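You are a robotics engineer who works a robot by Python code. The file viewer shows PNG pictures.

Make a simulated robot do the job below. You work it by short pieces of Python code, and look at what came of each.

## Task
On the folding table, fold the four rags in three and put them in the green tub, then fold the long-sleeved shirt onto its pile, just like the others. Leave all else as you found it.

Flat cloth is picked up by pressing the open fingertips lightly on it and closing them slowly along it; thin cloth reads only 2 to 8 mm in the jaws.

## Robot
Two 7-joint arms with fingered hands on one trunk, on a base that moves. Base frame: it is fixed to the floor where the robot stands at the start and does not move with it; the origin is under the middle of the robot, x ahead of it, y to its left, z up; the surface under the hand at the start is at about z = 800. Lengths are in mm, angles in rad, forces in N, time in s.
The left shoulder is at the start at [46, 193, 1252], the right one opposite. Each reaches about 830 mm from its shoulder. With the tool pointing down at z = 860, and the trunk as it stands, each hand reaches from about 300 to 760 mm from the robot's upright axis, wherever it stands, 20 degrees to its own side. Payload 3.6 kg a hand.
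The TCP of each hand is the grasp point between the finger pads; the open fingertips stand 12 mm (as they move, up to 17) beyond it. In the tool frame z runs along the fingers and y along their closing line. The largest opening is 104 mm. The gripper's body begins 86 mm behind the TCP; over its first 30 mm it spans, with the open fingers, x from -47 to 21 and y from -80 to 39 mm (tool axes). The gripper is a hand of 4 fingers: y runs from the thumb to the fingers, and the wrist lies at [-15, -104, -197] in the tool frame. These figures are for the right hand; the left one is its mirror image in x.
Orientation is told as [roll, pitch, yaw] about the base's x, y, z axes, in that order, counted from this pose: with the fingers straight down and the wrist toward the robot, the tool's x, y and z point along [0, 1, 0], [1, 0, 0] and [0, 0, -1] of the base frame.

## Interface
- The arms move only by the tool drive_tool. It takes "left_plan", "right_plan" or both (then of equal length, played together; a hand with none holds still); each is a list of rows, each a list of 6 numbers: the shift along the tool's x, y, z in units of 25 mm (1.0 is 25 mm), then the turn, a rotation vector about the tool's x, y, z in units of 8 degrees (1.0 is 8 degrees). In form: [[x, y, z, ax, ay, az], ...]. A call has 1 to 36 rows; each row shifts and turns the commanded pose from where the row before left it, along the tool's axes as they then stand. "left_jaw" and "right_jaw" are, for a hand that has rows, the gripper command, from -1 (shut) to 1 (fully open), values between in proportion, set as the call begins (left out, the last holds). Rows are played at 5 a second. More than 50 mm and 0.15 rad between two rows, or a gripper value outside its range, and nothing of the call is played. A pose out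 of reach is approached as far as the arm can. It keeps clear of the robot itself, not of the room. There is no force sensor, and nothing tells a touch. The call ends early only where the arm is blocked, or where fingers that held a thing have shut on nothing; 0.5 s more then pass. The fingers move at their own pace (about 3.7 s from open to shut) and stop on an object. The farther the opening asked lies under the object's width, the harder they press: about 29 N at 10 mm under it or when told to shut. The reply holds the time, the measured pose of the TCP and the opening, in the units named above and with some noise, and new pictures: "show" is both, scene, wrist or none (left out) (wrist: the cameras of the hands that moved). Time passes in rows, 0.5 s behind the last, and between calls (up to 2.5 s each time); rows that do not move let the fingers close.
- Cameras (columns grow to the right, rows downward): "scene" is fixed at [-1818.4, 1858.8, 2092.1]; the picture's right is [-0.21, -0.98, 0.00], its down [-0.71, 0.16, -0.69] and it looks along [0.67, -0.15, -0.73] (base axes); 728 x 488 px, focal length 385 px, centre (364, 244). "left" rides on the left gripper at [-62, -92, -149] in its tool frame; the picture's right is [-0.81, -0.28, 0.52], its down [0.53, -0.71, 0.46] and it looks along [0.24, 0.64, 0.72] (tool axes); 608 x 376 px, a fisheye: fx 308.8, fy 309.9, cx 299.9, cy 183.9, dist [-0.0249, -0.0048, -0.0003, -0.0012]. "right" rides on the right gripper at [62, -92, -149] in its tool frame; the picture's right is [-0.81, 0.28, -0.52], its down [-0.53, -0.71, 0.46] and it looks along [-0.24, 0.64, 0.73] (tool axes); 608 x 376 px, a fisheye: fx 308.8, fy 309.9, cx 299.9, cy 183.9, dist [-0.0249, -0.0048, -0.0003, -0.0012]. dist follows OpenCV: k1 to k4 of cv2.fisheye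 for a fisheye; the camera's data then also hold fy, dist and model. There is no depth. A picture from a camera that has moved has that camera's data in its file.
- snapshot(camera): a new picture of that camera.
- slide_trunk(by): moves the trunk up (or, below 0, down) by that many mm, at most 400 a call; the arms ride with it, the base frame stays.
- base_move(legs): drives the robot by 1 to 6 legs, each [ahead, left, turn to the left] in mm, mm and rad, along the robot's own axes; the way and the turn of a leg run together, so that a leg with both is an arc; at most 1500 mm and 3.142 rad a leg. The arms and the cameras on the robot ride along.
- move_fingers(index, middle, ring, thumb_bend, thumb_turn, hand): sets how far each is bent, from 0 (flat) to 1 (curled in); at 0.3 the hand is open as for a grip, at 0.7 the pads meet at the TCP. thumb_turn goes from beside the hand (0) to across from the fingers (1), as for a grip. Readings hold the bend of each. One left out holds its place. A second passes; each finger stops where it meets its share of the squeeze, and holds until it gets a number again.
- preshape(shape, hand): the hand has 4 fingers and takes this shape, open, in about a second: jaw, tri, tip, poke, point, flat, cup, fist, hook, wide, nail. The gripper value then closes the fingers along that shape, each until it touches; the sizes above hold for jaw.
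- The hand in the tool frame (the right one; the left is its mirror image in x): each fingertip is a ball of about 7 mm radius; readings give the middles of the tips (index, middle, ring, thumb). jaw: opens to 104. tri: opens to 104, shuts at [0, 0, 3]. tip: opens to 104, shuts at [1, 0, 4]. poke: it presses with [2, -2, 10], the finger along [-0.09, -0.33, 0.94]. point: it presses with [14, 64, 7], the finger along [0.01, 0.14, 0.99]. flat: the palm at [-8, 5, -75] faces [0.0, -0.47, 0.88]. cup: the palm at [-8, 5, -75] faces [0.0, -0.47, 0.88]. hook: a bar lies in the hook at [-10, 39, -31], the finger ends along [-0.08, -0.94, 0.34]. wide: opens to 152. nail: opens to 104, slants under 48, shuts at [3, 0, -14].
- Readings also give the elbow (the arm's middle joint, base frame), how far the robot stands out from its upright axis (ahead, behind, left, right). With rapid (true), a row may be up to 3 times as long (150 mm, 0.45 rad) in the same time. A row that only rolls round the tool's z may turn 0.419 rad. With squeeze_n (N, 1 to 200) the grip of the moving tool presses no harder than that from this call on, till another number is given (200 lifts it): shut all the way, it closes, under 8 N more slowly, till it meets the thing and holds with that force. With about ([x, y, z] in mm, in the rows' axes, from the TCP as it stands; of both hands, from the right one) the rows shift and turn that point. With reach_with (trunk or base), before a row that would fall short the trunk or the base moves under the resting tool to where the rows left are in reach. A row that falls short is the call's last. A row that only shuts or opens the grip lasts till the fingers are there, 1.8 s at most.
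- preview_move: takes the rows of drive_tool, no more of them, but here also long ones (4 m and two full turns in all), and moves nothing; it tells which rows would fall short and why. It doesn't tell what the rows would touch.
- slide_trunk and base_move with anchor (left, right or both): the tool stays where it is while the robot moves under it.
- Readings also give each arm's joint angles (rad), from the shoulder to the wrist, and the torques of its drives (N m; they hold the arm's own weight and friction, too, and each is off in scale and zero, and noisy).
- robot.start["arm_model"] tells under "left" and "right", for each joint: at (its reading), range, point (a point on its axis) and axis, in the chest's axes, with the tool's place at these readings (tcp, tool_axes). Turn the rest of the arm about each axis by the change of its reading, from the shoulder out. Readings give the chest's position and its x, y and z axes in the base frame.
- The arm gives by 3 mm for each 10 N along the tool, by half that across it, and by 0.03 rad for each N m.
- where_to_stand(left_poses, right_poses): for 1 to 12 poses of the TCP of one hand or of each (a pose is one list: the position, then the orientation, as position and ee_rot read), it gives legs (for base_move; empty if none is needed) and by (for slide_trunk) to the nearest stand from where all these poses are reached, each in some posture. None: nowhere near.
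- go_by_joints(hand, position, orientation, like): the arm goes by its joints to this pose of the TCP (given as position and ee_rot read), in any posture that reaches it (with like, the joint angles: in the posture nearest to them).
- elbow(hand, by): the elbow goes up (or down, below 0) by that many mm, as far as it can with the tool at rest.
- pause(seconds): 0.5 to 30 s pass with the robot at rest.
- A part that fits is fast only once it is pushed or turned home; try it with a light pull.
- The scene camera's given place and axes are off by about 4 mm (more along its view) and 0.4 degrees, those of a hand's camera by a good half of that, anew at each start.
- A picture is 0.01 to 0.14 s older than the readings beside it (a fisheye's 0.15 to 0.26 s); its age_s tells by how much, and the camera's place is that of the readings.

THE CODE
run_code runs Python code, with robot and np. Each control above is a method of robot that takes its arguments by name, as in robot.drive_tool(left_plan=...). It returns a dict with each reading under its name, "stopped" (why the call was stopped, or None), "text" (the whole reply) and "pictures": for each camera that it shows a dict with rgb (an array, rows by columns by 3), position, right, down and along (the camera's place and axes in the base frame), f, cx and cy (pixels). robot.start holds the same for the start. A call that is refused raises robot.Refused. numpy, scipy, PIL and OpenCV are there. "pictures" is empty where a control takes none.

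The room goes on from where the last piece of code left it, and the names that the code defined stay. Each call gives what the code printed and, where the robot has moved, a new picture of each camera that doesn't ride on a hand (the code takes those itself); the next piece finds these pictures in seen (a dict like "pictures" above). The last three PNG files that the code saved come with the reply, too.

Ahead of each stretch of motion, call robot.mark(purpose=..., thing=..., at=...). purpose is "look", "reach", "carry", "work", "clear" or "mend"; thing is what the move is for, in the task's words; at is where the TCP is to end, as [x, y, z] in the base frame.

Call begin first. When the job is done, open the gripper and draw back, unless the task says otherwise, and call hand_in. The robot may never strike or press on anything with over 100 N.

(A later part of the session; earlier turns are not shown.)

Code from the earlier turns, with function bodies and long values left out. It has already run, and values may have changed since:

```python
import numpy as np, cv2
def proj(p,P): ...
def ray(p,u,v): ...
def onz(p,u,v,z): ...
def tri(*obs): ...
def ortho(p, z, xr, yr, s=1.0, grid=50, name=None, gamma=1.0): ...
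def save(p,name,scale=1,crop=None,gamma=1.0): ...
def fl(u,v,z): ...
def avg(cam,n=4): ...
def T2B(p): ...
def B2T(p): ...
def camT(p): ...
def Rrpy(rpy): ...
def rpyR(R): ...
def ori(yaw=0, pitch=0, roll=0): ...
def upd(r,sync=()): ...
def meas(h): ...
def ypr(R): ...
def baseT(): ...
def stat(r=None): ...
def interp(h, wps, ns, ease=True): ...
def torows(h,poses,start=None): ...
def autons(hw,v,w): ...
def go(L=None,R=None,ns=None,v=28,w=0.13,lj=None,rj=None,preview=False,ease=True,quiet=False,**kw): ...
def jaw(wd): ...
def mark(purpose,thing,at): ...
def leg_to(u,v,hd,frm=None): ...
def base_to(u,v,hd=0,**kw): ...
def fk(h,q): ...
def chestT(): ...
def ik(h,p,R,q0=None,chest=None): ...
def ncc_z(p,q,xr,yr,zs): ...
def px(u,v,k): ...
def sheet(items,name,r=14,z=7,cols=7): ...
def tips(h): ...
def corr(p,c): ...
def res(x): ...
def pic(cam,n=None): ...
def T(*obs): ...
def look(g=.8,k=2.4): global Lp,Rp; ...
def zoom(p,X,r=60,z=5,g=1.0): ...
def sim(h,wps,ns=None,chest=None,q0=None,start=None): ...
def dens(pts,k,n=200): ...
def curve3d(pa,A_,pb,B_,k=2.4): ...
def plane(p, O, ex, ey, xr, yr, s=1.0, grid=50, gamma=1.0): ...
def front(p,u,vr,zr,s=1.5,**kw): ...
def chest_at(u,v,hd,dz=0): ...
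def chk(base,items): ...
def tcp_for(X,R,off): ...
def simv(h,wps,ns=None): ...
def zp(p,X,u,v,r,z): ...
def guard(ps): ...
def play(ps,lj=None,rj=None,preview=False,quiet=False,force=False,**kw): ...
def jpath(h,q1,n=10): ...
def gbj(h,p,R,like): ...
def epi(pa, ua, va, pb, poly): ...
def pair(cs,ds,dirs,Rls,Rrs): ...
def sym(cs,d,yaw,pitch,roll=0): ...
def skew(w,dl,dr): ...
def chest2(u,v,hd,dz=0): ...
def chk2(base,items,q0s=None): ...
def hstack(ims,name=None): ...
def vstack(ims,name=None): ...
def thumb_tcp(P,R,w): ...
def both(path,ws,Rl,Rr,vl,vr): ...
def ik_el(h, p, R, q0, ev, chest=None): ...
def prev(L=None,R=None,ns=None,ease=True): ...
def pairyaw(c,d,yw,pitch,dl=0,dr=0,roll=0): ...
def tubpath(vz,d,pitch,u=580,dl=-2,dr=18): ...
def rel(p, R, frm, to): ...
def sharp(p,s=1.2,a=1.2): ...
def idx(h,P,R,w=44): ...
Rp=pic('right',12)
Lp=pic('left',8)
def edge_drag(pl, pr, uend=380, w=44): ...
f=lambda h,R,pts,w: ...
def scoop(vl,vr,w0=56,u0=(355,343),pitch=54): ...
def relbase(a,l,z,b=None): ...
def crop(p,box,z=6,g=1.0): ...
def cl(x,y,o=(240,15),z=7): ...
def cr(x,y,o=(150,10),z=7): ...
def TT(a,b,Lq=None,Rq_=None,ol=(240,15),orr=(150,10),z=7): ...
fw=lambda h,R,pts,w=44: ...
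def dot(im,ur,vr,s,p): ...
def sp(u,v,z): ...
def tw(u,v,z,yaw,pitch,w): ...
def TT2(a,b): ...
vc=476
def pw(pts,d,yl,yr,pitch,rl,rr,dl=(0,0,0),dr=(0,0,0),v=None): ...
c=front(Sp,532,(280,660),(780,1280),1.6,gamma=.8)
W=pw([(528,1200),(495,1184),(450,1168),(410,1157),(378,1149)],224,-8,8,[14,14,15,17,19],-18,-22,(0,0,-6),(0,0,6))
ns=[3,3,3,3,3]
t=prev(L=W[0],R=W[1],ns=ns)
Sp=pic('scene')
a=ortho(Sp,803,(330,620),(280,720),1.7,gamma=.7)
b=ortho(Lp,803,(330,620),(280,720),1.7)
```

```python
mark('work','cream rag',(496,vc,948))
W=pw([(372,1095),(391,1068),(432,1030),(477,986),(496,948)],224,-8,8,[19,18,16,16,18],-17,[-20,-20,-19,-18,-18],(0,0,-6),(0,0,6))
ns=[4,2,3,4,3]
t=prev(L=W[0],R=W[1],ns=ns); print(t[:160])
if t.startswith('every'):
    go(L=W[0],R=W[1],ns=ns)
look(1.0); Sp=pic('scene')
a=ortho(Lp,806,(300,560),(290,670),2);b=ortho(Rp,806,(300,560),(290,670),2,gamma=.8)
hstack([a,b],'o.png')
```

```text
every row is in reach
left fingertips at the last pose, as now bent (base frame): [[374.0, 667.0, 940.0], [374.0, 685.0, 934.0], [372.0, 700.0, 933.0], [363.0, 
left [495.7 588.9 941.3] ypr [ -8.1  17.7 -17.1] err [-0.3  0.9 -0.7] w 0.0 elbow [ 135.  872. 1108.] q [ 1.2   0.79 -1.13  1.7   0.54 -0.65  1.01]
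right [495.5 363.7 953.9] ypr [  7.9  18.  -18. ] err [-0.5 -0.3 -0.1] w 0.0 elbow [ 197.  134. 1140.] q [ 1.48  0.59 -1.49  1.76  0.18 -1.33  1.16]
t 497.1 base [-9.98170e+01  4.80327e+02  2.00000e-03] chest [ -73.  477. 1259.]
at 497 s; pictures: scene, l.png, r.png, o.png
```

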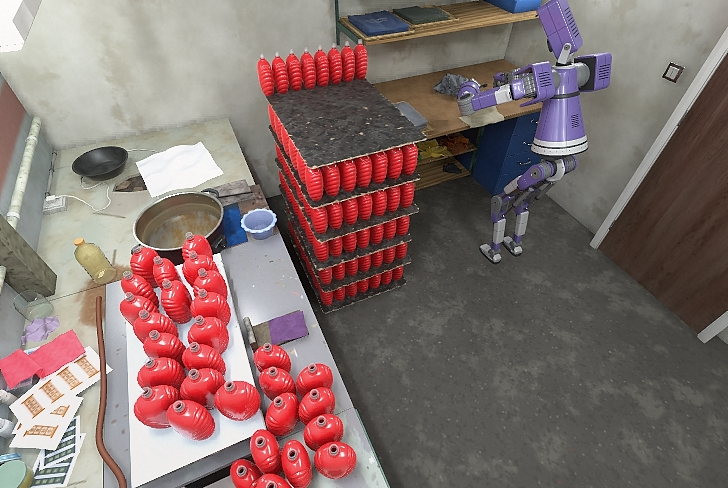

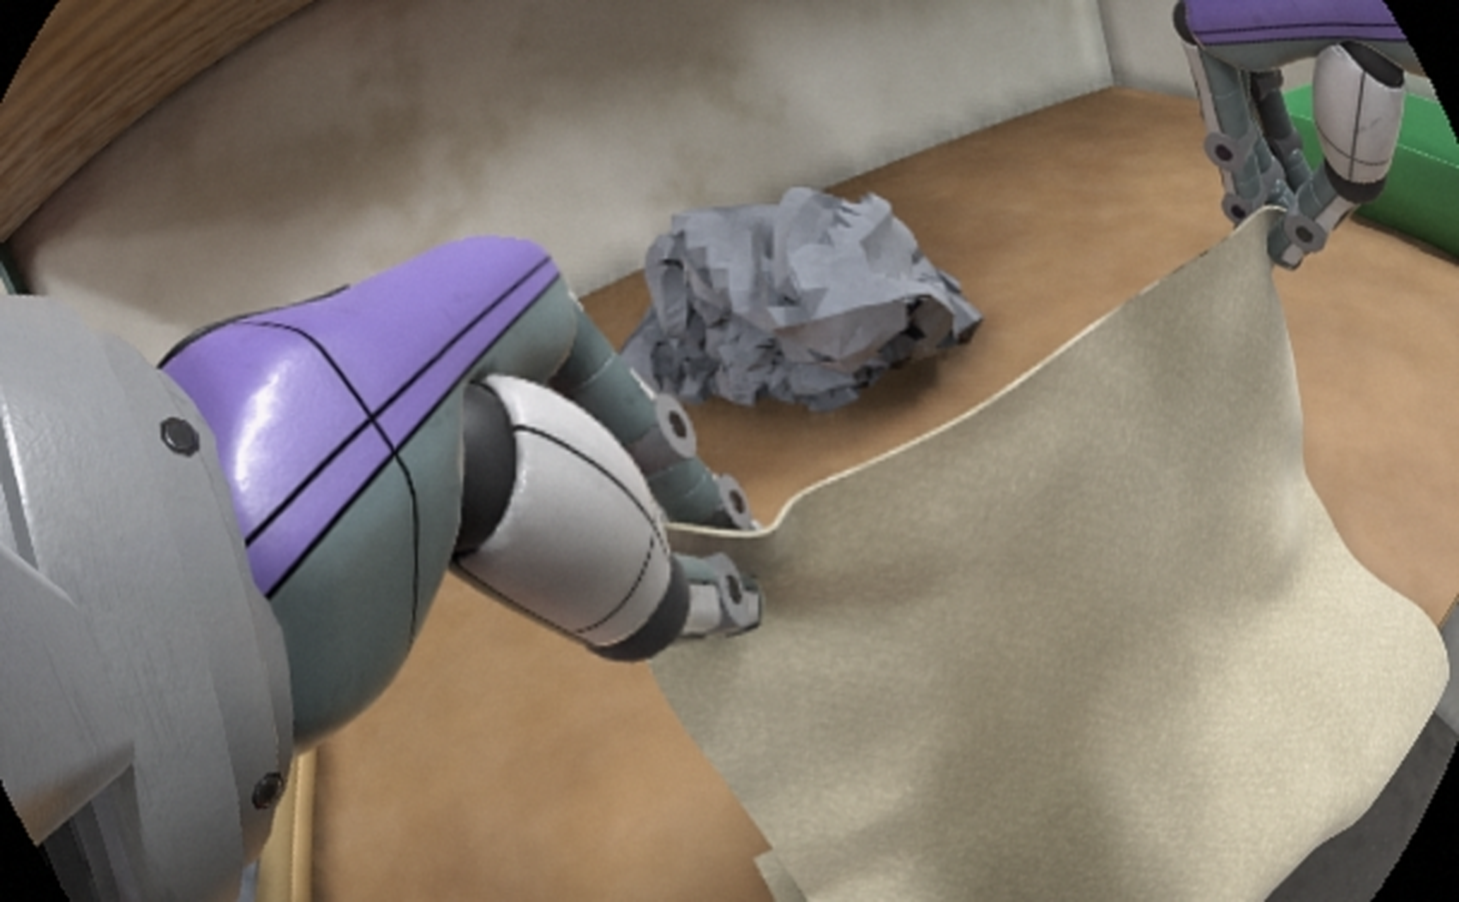

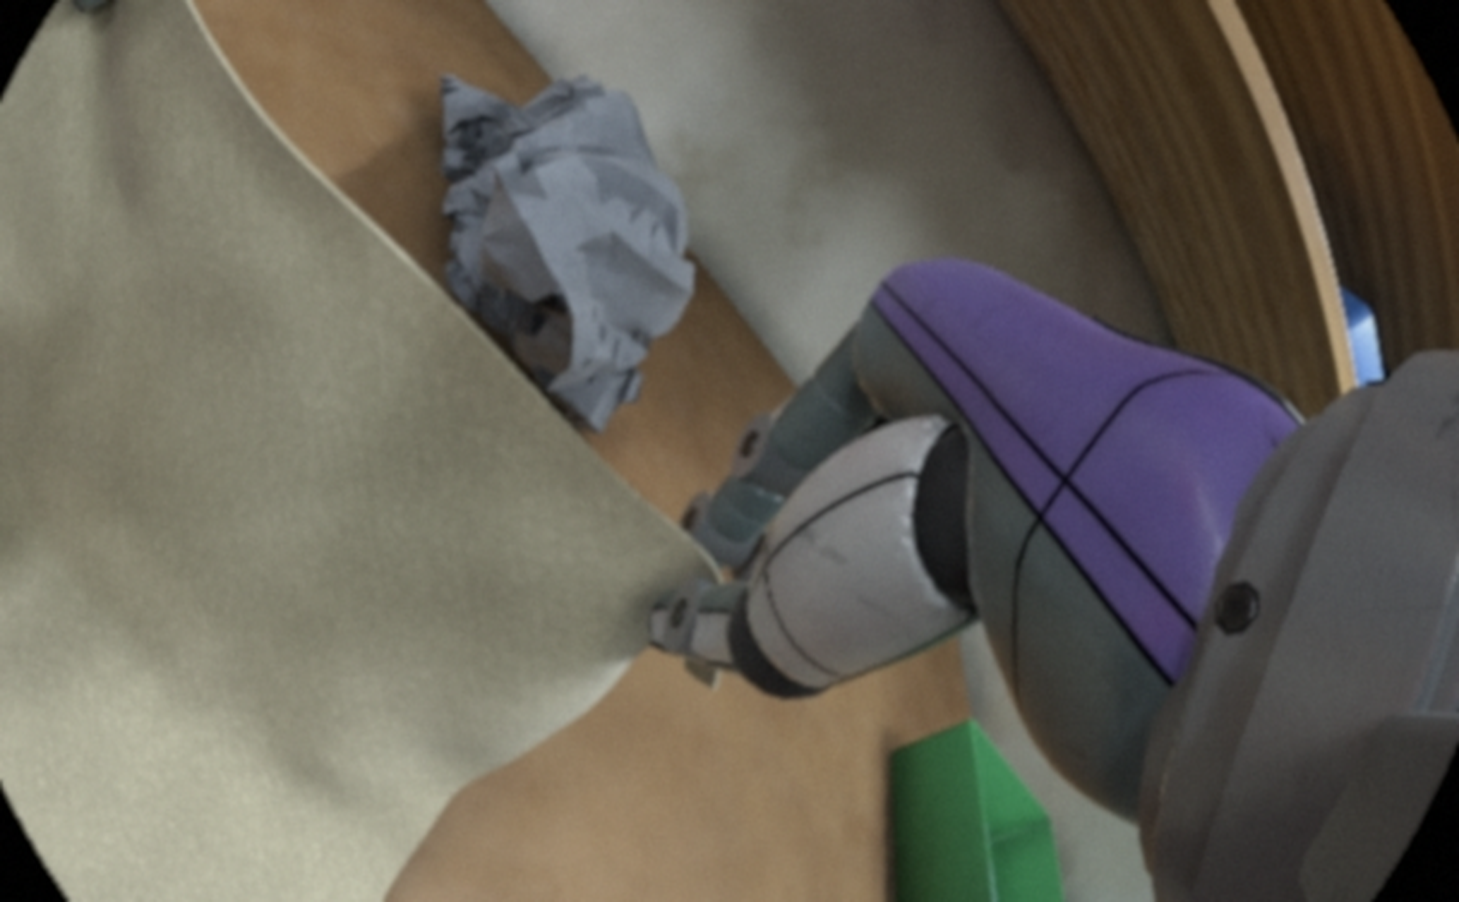

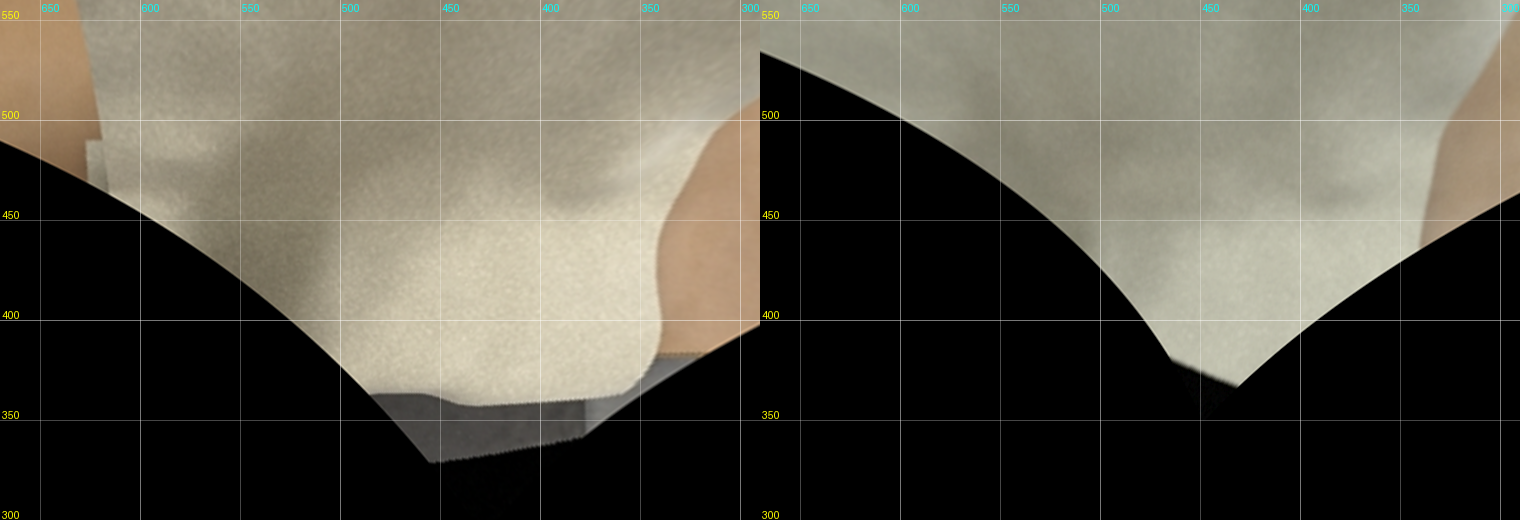

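```python
mark('work','cream rag',(385,vc,833))
pth=[(493,918),(464,888),(432,859),(404,841),(385,834)]
dl=[(0,0,-6),(2,0,-5),(3,0,-3),(5,0,-1),(6,0,0)]; dr=[(-a,-b,-c) for a,b,c in dl]
W=pw(pth,224,[-8,-9,-10,-11,-12],[8,9,10,11,12],[22,30,38,44,48],[-15,-12,-9,-6,-3],[-17,-15,-12,-9,-6],dl,dr)
ns=[2,3,3,3,3]
t=prev(L=W[0],R=W[1],ns=ns); print(t[:60]); sim('left',W[0],ns); sim('right',W[1],ns)
if t.startswith('every'):
    go(L=W[0],R=W[1],ns=ns)
look(1.0); Sp=pic('scene')
a=front(Lp,362,(300,660),(750,860),3.5); b=front(Rp,362,(300,660),(750,860),3.5,gamma=.8)
vstack([a,b],'o.png')
```

```text
every row is in reach
left fingertips at the last pose, as n
left maxerr 0.0 q [ 0.12  0.17 -0.2   1.72 -1.05  0.03  1.2 ] elbow [-92. 716. 945.] v range 716.0 870.0 zmin 945.0 wrist [238. 644. 883.]
right maxerr 0.0 q [ 0.99  0.74 -1.72  1.76 -1.03 -1.22  2.02] elbow [  95.   96. 1051.] v range 96.0 133.0 zmin 1051.0 wrist [220. 331. 884.]
left [390.2 588.1 833.4] ypr [-12.3  48.   -2.8] err [-0.8  0.1 -0.6] w 0.0 elbow [-93. 712. 944.] q [ 0.11  0.15 -0.18  1.72 -1.21  0.05  1.34]
right [378.2 363.  833.5] ypr [12.  48.  -5.7] err [-0.8 -1.  -0.5] w 0.0 elbow [  94.   94. 1052.] q [ 0.99  0.74 -1.73  1.76 -1.03 -1.22  2.03]
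t 500.5 base [-9.98170e+01  4.80327e+02  2.00000e-03] chest [ -73.  476. 1259.]
at 501 s; pictures: scene, l.png, r.png, o.png
```

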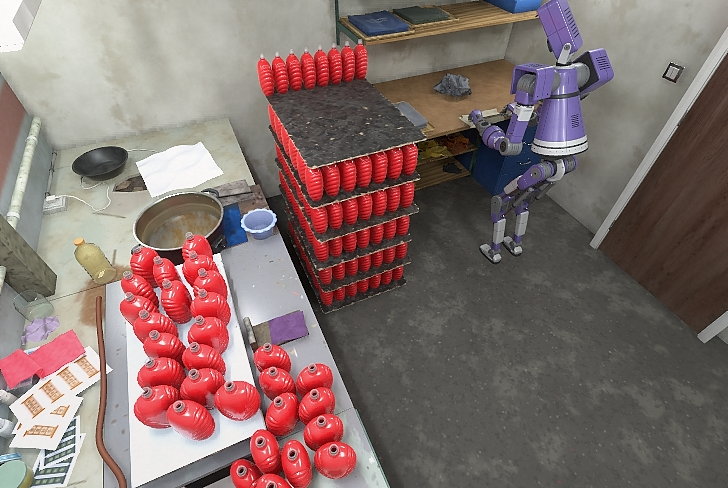

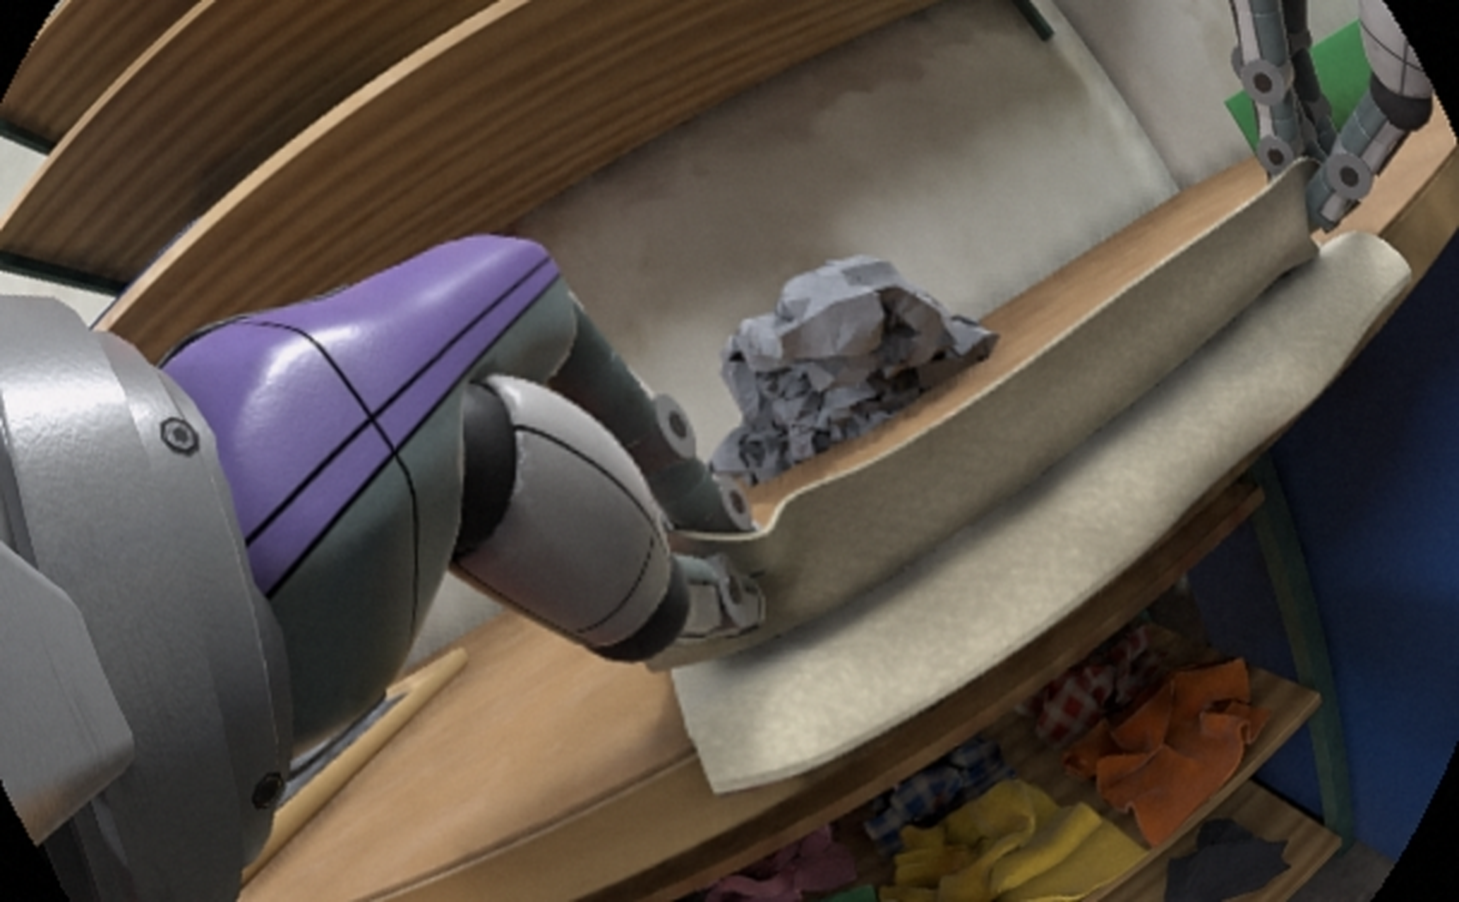

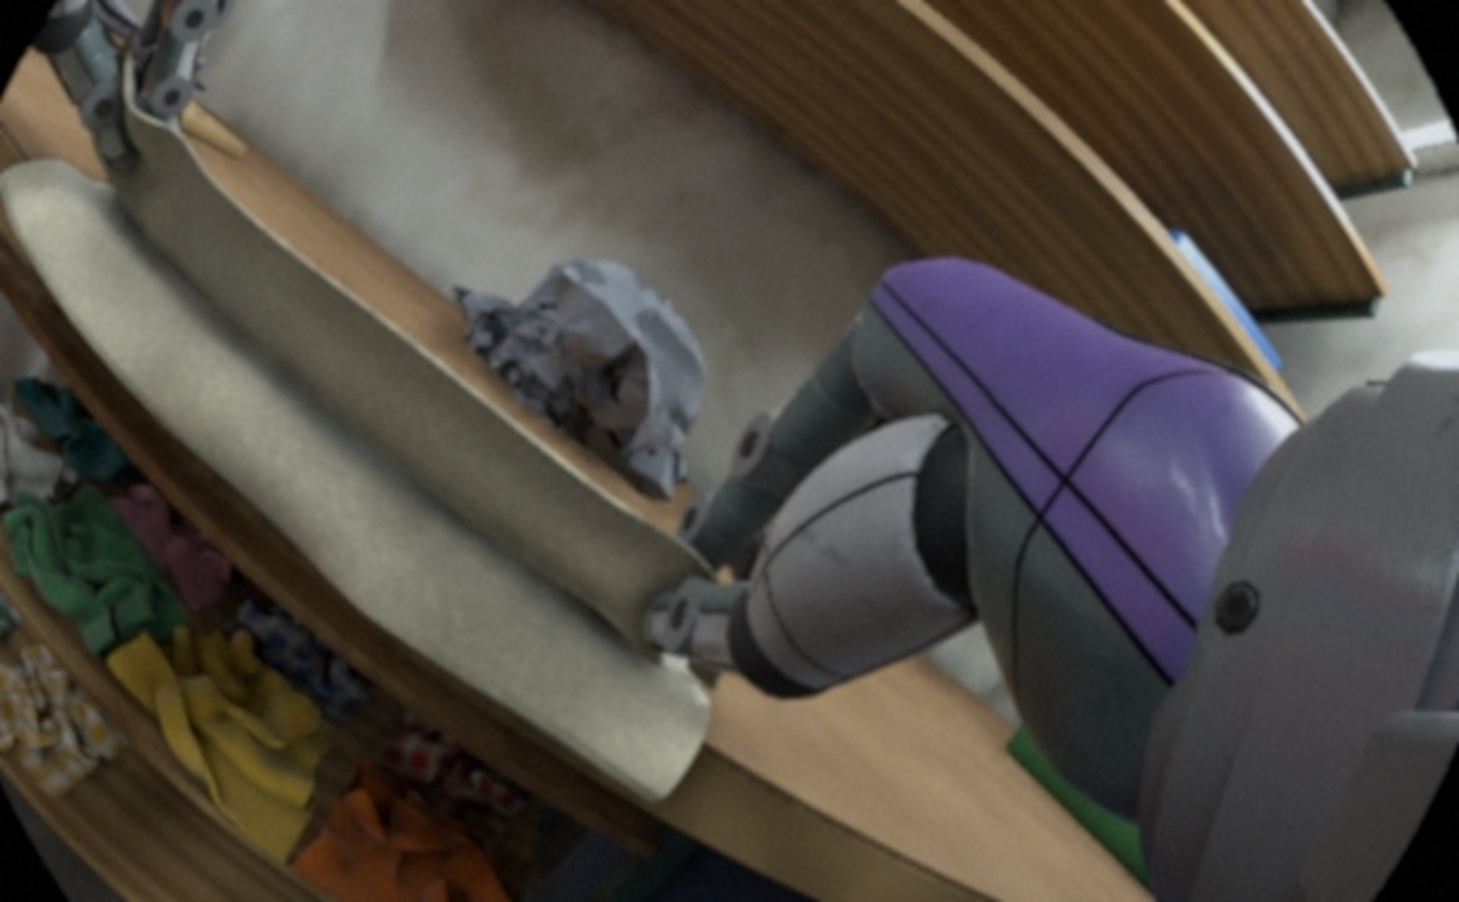

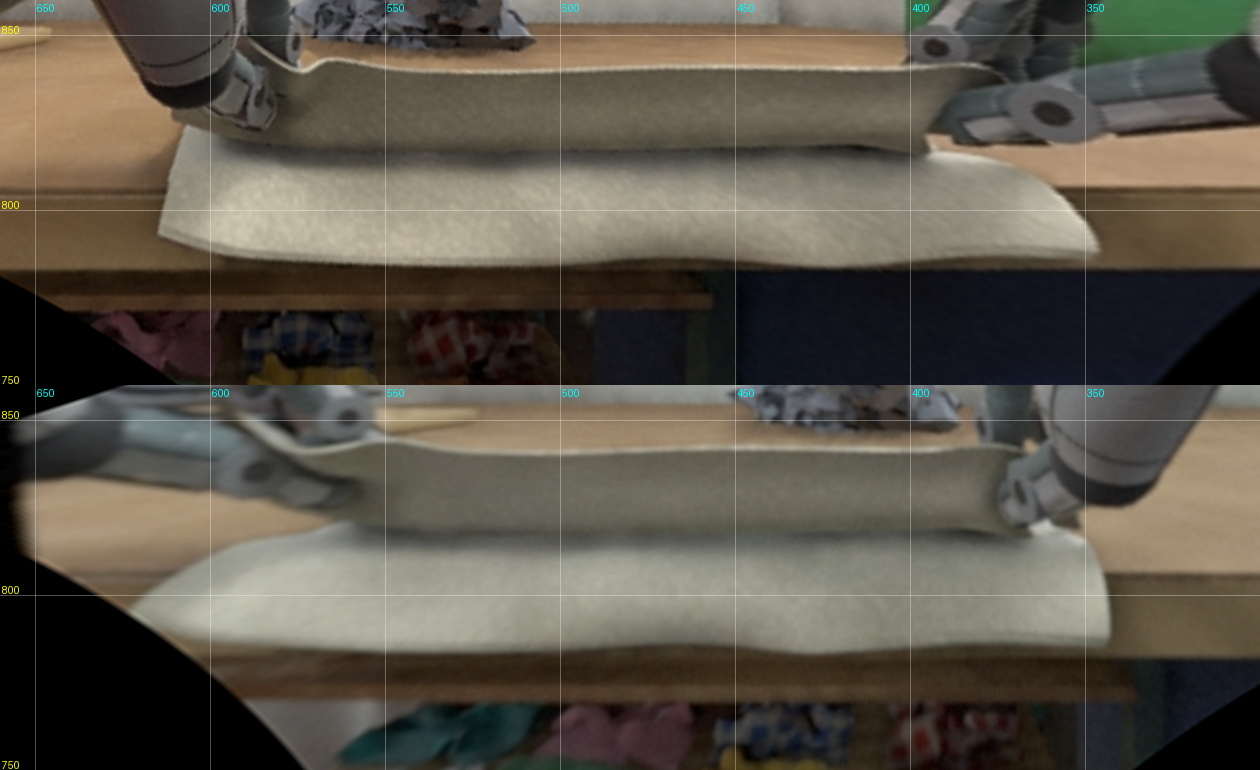

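```python
mark('reach','cream rag',(357,480,793))
WL=[tw(366,589,826,-12,49,12),tw(332,586,823,-12,52,28),tw(324,574,794,-12,56,48),tw(338,565,760,-12,58,62)]
WR=[tw(356,363,826,12,49,12),tw(330,368,823,12,52,28),tw(324,384,794,12,56,48),tw(338,395,760,12,58,62)]
ns=[3,3,4,4]
t=prev(L=WL,R=WR,ns=ns); print(t[:60]); sim('left',WL,ns); sim('right',WR,ns)
if t.startswith('every'):
    go(L=WL,R=WR,ns=ns,lj=jaw(62),rj=jaw(62),ease=False)
look(1.0); Sp=pic('scene')
a=front(Lp,362,(300,660),(740,860),3.5); b=front(Rp,362,(300,660),(740,860),3.5,gamma=.8)
vstack([a,b,crop(Sp,(450,100,530,135),14,.8)],'o.png')
```

```text
every row is in reach
left fingertips at the last pose, as n
left maxerr 0.0 q [ 0.07 -0.32  0.24  1.47 -0.99  0.66  0.65] elbow [-104.  577.  957.] v range 577.0 704.0 zmin 944.0 wrist [195. 611. 815.]
right maxerr 0.0 q [ 0.89  0.57 -1.78  1.46 -1.33 -1.32  2.32] elbow [  86.  138. 1012.] v range 80.0 138.0 zmin 1012.0 wrist [195. 349. 815.]
left [356.1 561.9 794.5] ypr [-12.4  57.7   0.5] err [-0.1  0.7  0.1] w 60.8 elbow [-94. 722. 947.] q [ 0.12  0.21 -0.42  1.47  0.54  0.51 -0.4 ]
right [356.1 398.5 794.2] ypr [11.9 58.1  0.2] err [-0.1 -0.3 -0.2] w 62.4 elbow [  85.  138. 1013.] q [ 0.88  0.57 -1.78  1.45 -1.34 -1.32  2.33]
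t 505.6 base [-9.98170e+01  4.80327e+02  2.00000e-03] chest [ -73.  477. 1259.]
at 506 s; pictures: scene, l.png, r.png, o.png
```

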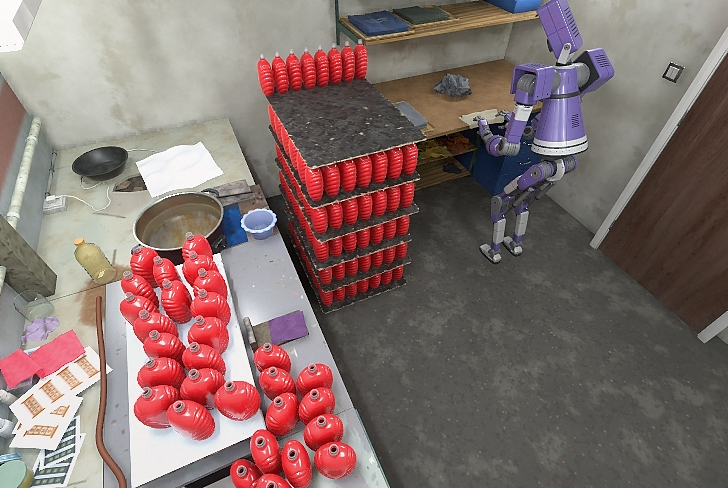

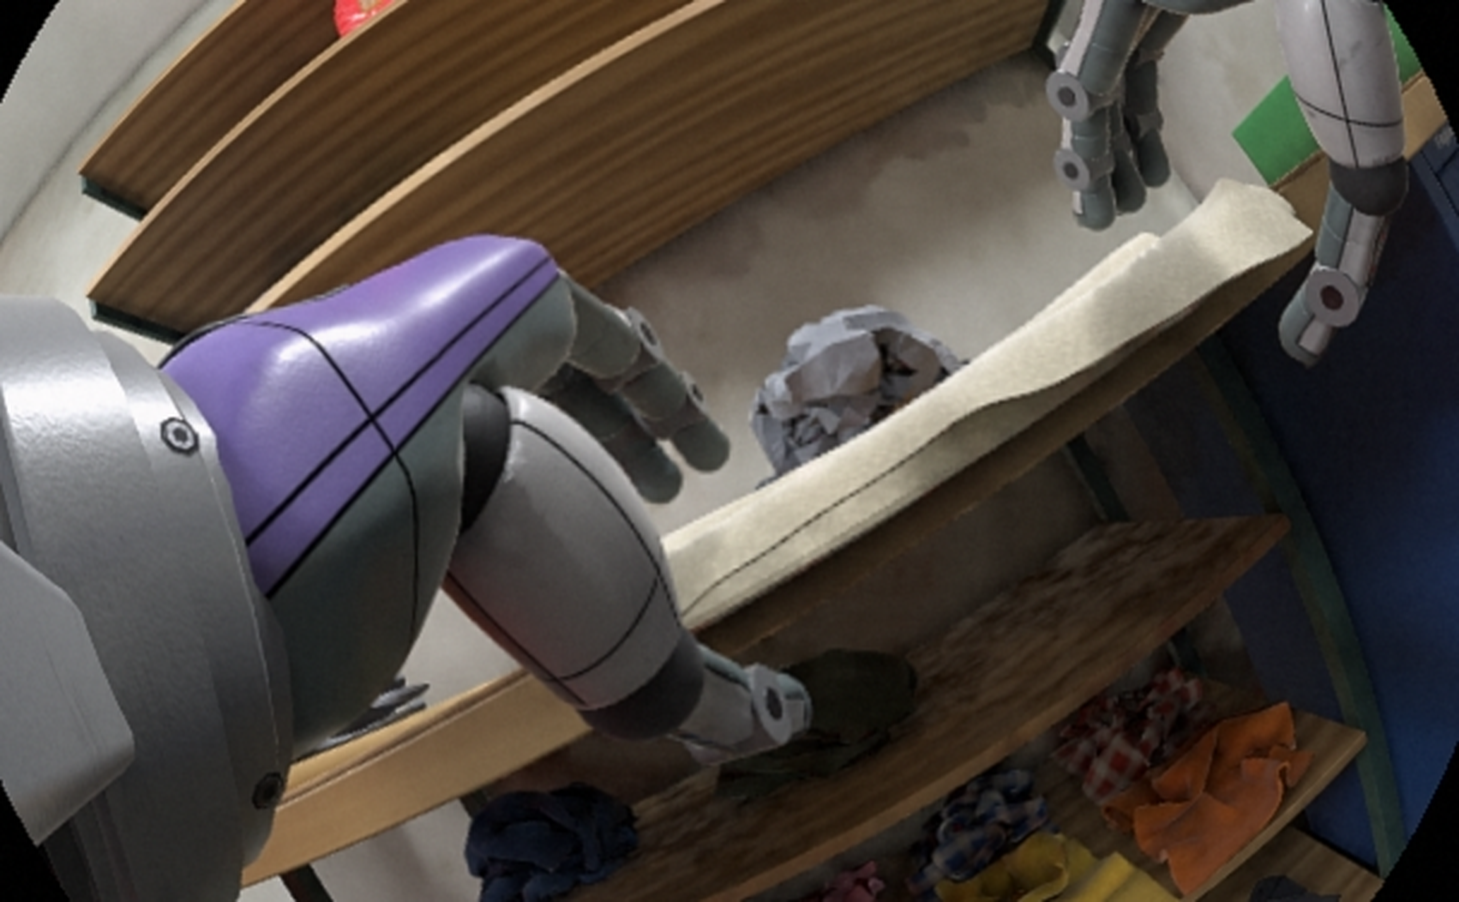

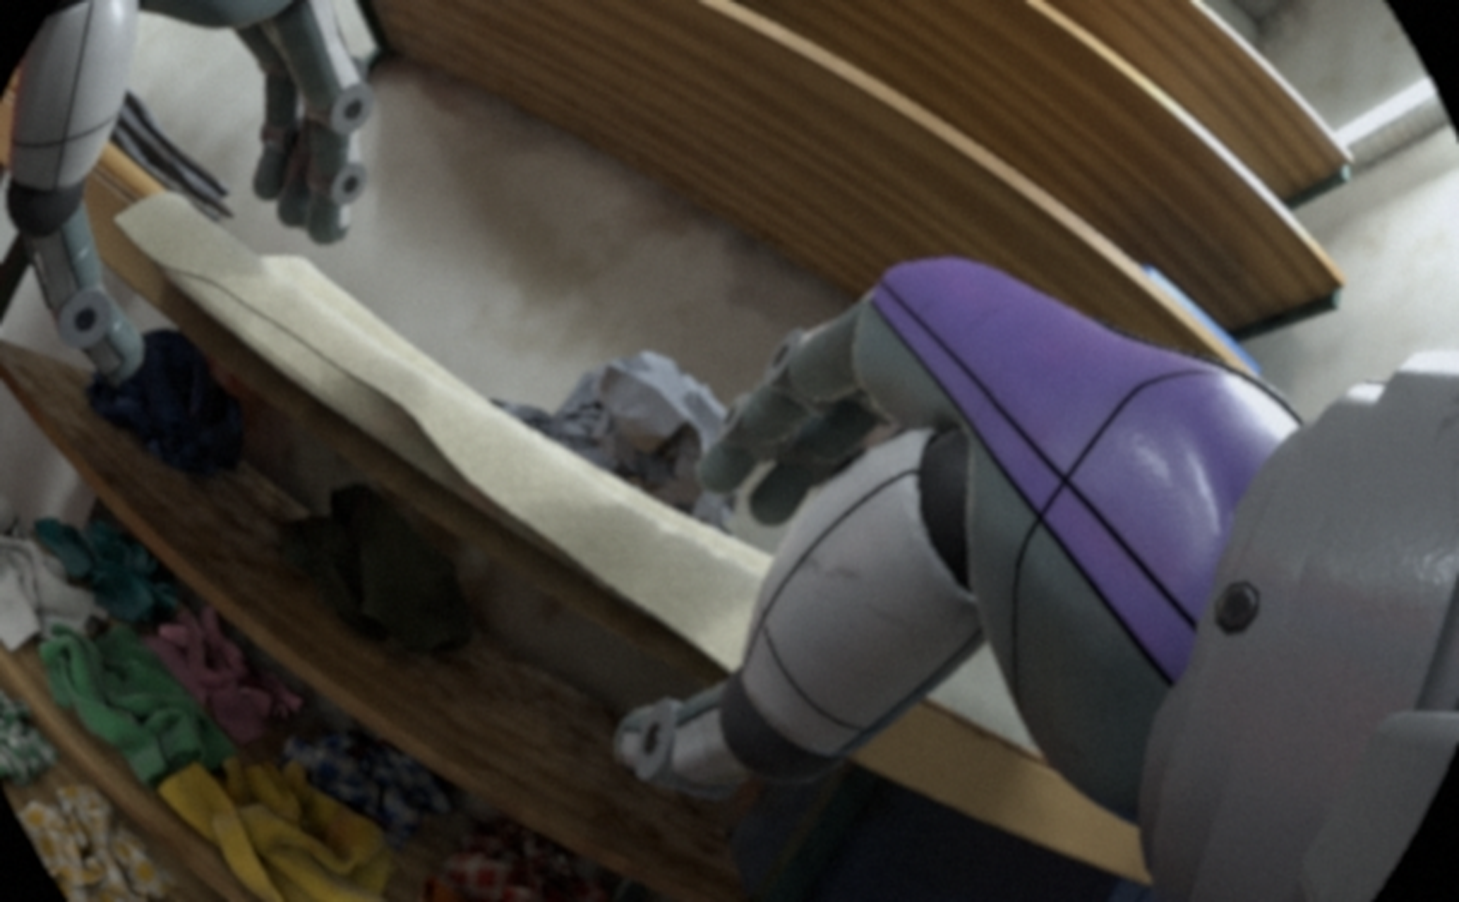

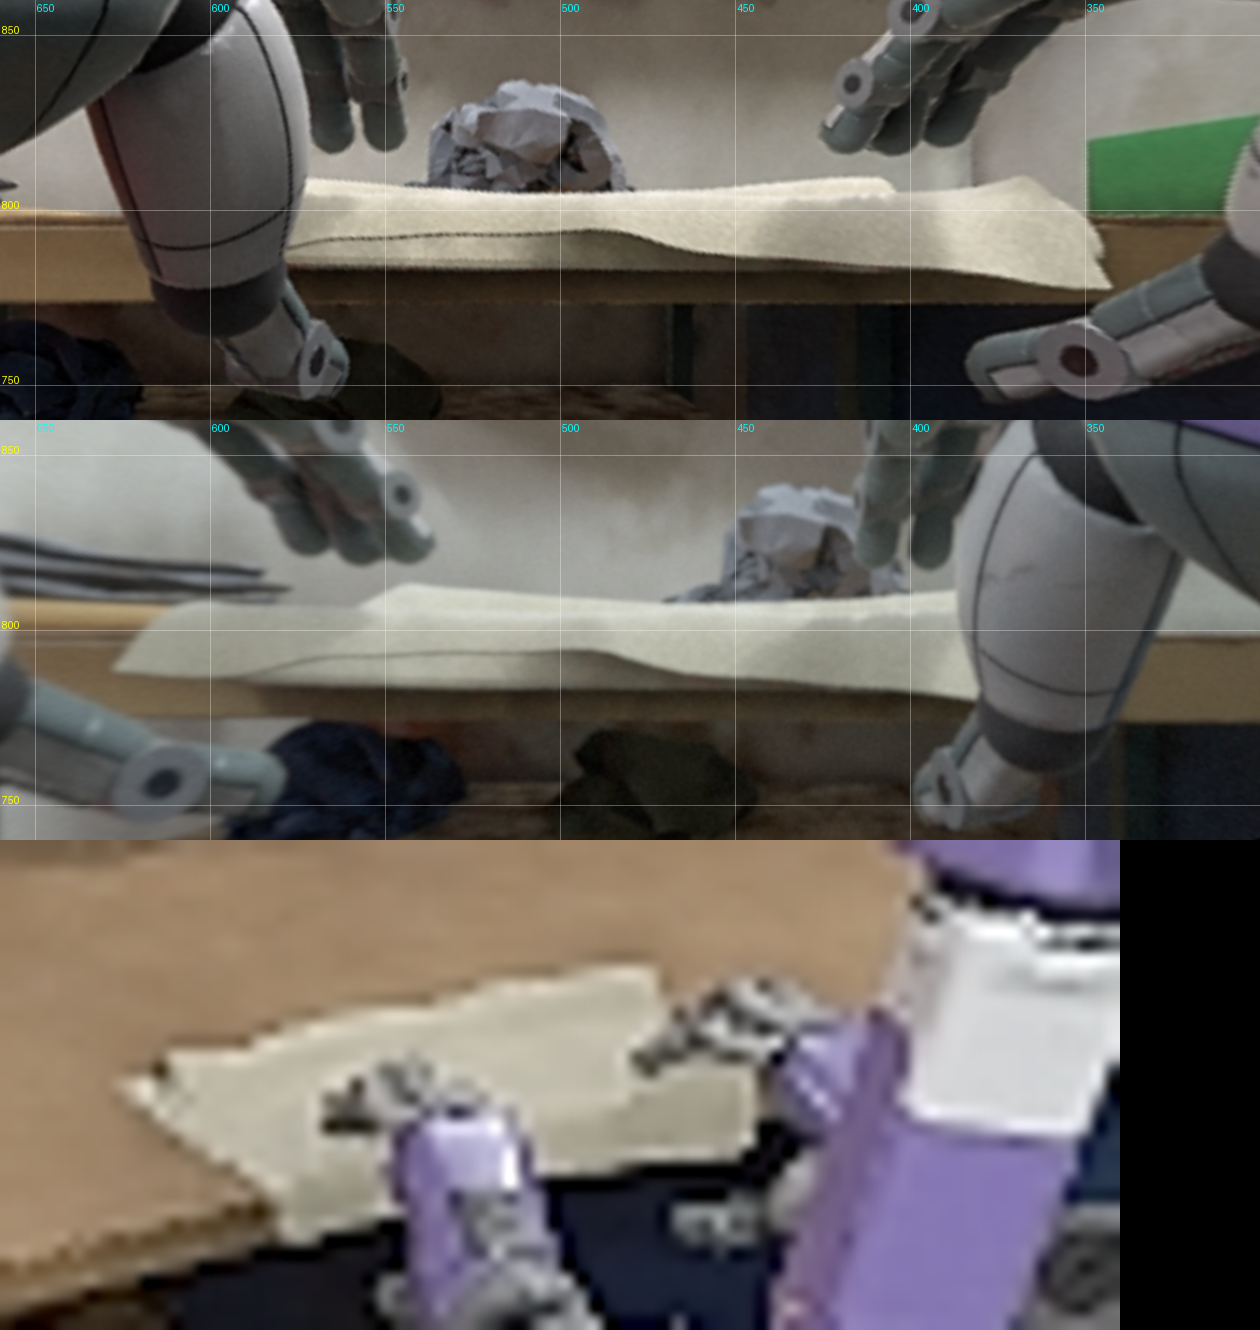

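```python
mark('reach','cream rag',(381,482,817))
Rl,Rr=ori(-12,57,0),ori(12,57,0); vl,vr=568,397
wl,wr=both([(358,760),(373,763)],[62,62],Rl,Rr,vl,vr)
go(L=wl,R=wr,ns=[2,2],quiet=True)
wl,wr=both([(372.5,774),(372.5,786),(372.5,798),(375,806),(378,809),(379,809)],[51,40,29,17,6,2],Rl,Rr,vl,vr)
go(L=wl,R=wr,ns=[2,2,2,2,2,2],lj=-1,rj=-1,squeeze_n=15,ease=False)
look(1.0)
```

```text
left [380.1 567.3 817.6] ypr [-11.7  57.1  -0.3] err [-1.7 -0.1 -0.3] w 1.9 elbow [-85. 722. 945.] q [ 0.14  0.2  -0.37  1.54  0.56  0.39 -0.42]
right [380.2 396.8 818. ] ypr [12.2 56.9 -0.1] err [-1.5 -0.8  0.1] w 0.0 elbow [  97.  128. 1027.] q [ 0.95  0.61 -1.75  1.54 -1.27 -1.25  2.27]
t 509.9 base [-9.99150e+01  4.80347e+02  2.00000e-03] chest [ -73.  476. 1259.]
at 510 s; pictures: scene, l.png, r.png
```

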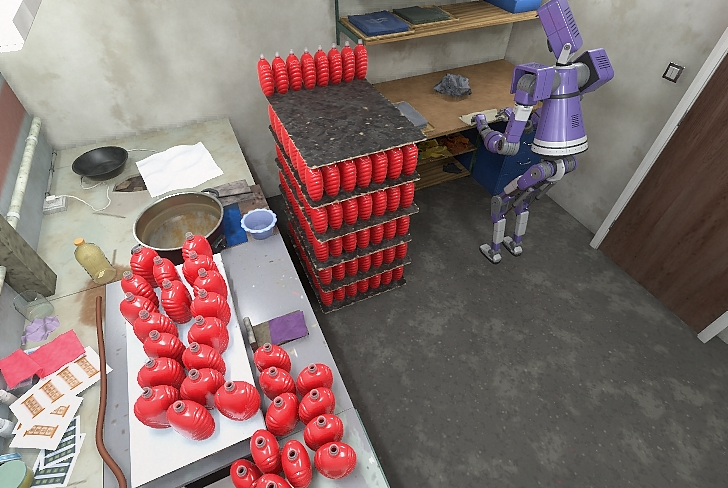

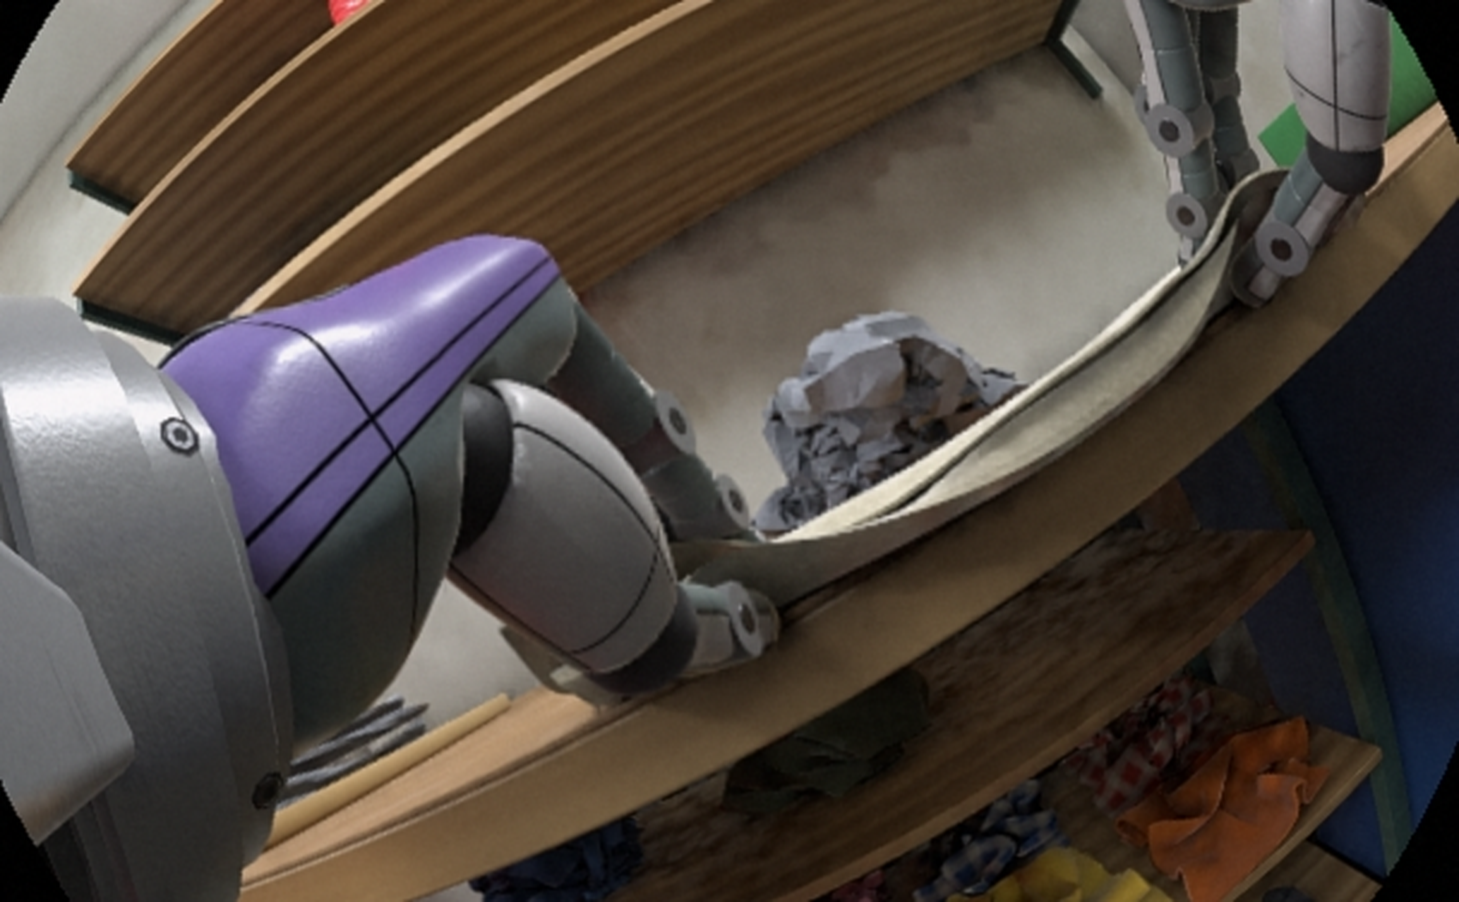

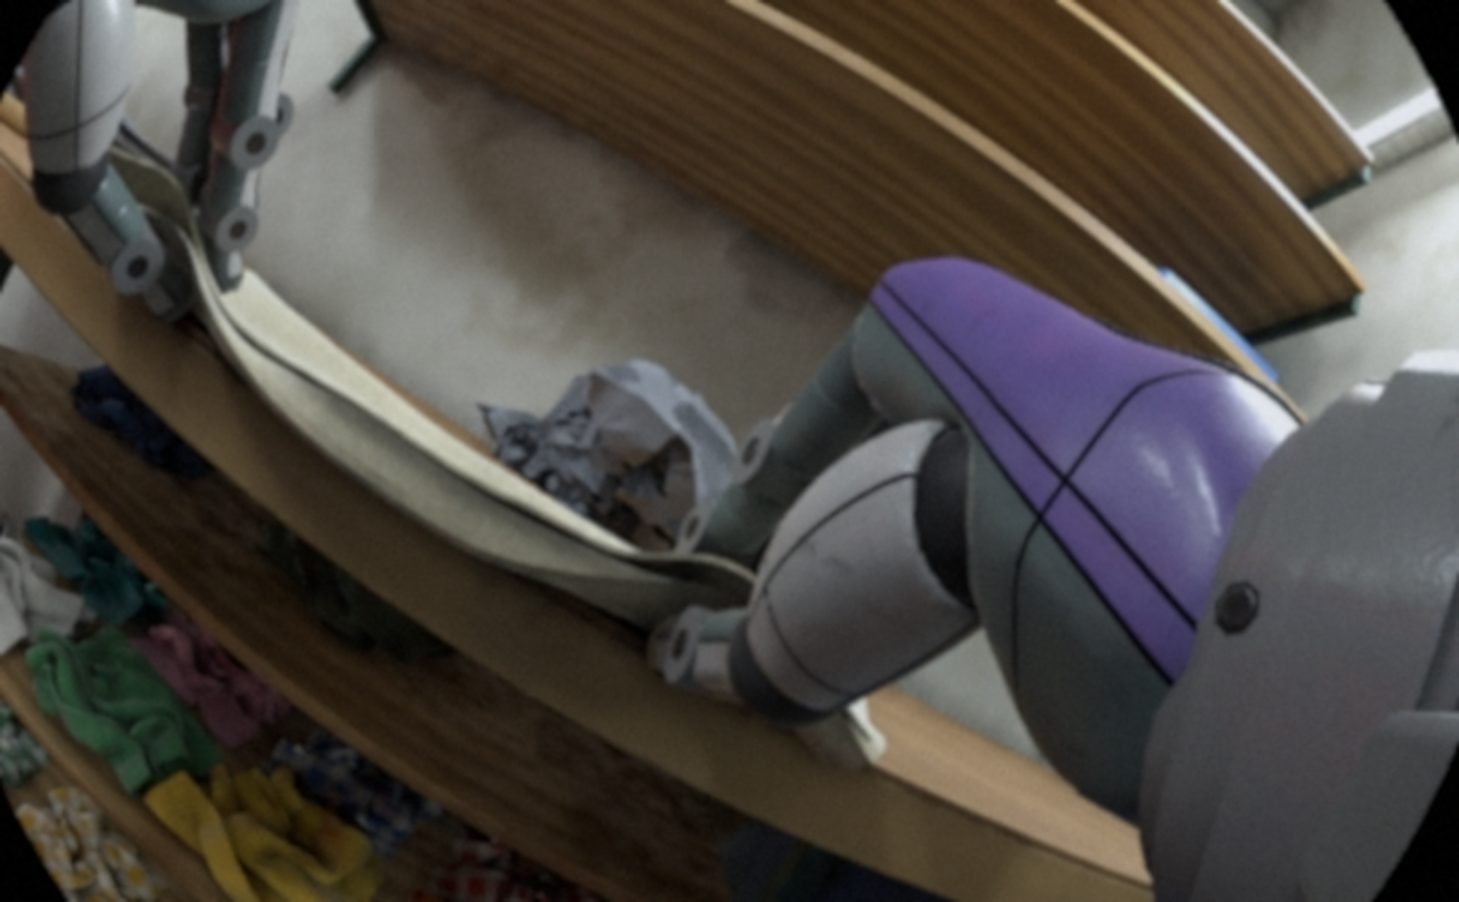

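```python
B=(-99.9,480.3,0.002)
c=relbase(553,121,1052,B); print(c)
w1=sym([(405,482,850),(440,484,915)],171,[12,10],[48,32])
a=pairyaw((468,500,990),171,-10,16,-6,14)
b=pairyaw(c,171,-42,10,-2,18)
WL=w1[0]+[a[0]]; WR=w1[1]+[a[1]]
ns=[3,4,6]
t=prev(L=WL,R=WR,ns=ns); print(t[:60]); sim('left',WL,ns); sim('right',WR,ns)
sim('left',WL+[b[0]],ns+[7]); sim('right',WR+[b[1]],ns+[7])
if t.startswith('every'):
    mark('carry','cream rag',(468,500,990))
    go(L=WL,R=WR,ns=ns)
look(1.0); PE1=(Lp,Rp)
```

```text
[ 452.85689416  602.40575726 1052.        ]
every row is in reach
left fingertips at the last pose, as n
left maxerr 0.0 q [ 0.77 -0.21  0.09  1.86  0.07 -1.41 -0.35] elbow [102. 606. 988.] v range 588.0 713.0 zmin 941.0 wrist [ 380.  629. 1118.]
right maxerr 0.0 q [ 1.62  0.64 -1.56  1.96  0.38 -1.28  1.42] elbow [ 201.  119. 1176.] v range 93.0 121.0 zmin 1034.0 wrist [ 344.  393. 1118.]
left maxerr 0.0 q [ 1.17  0.08  0.24  1.45  0.56 -1.75 -0.76] elbow [ 194.  701. 1064.] v range 588.0 713.0 zmin 941.0 wrist [ 451.  744. 1191.]
right maxerr 0.0 q [ 1.72  0.06 -1.46  1.72  0.6  -2.01  1.82] elbow [ 253.  293. 1196.] v range 93.0 293.0 zmin 1034.0 wrist [ 301.  565. 1191.]
left [483.4 584.8 988.9] ypr [-15.9  15.8   0.1] err [ 0.6  0.6 -1.1] w 0.0 elbow [ 116.  750. 1001.] q [ 0.84  0.29 -0.35  1.86  0.33 -1.3   0.19]
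right [452.4 415.6 990.1] ypr [ 3.9 16.   0.1] err [-0.8 -0.2  0.1] w 0.0 elbow [ 199.  118. 1169.] q [ 1.59  0.65 -1.52  1.96  0.37 -1.29  1.4 ]
t 514.4 base [-9.98170e+01  4.80327e+02  2.00000e-03] chest [ -72.  477. 1258.]
at 514 s; pictures: scene, l.png, r.png
```

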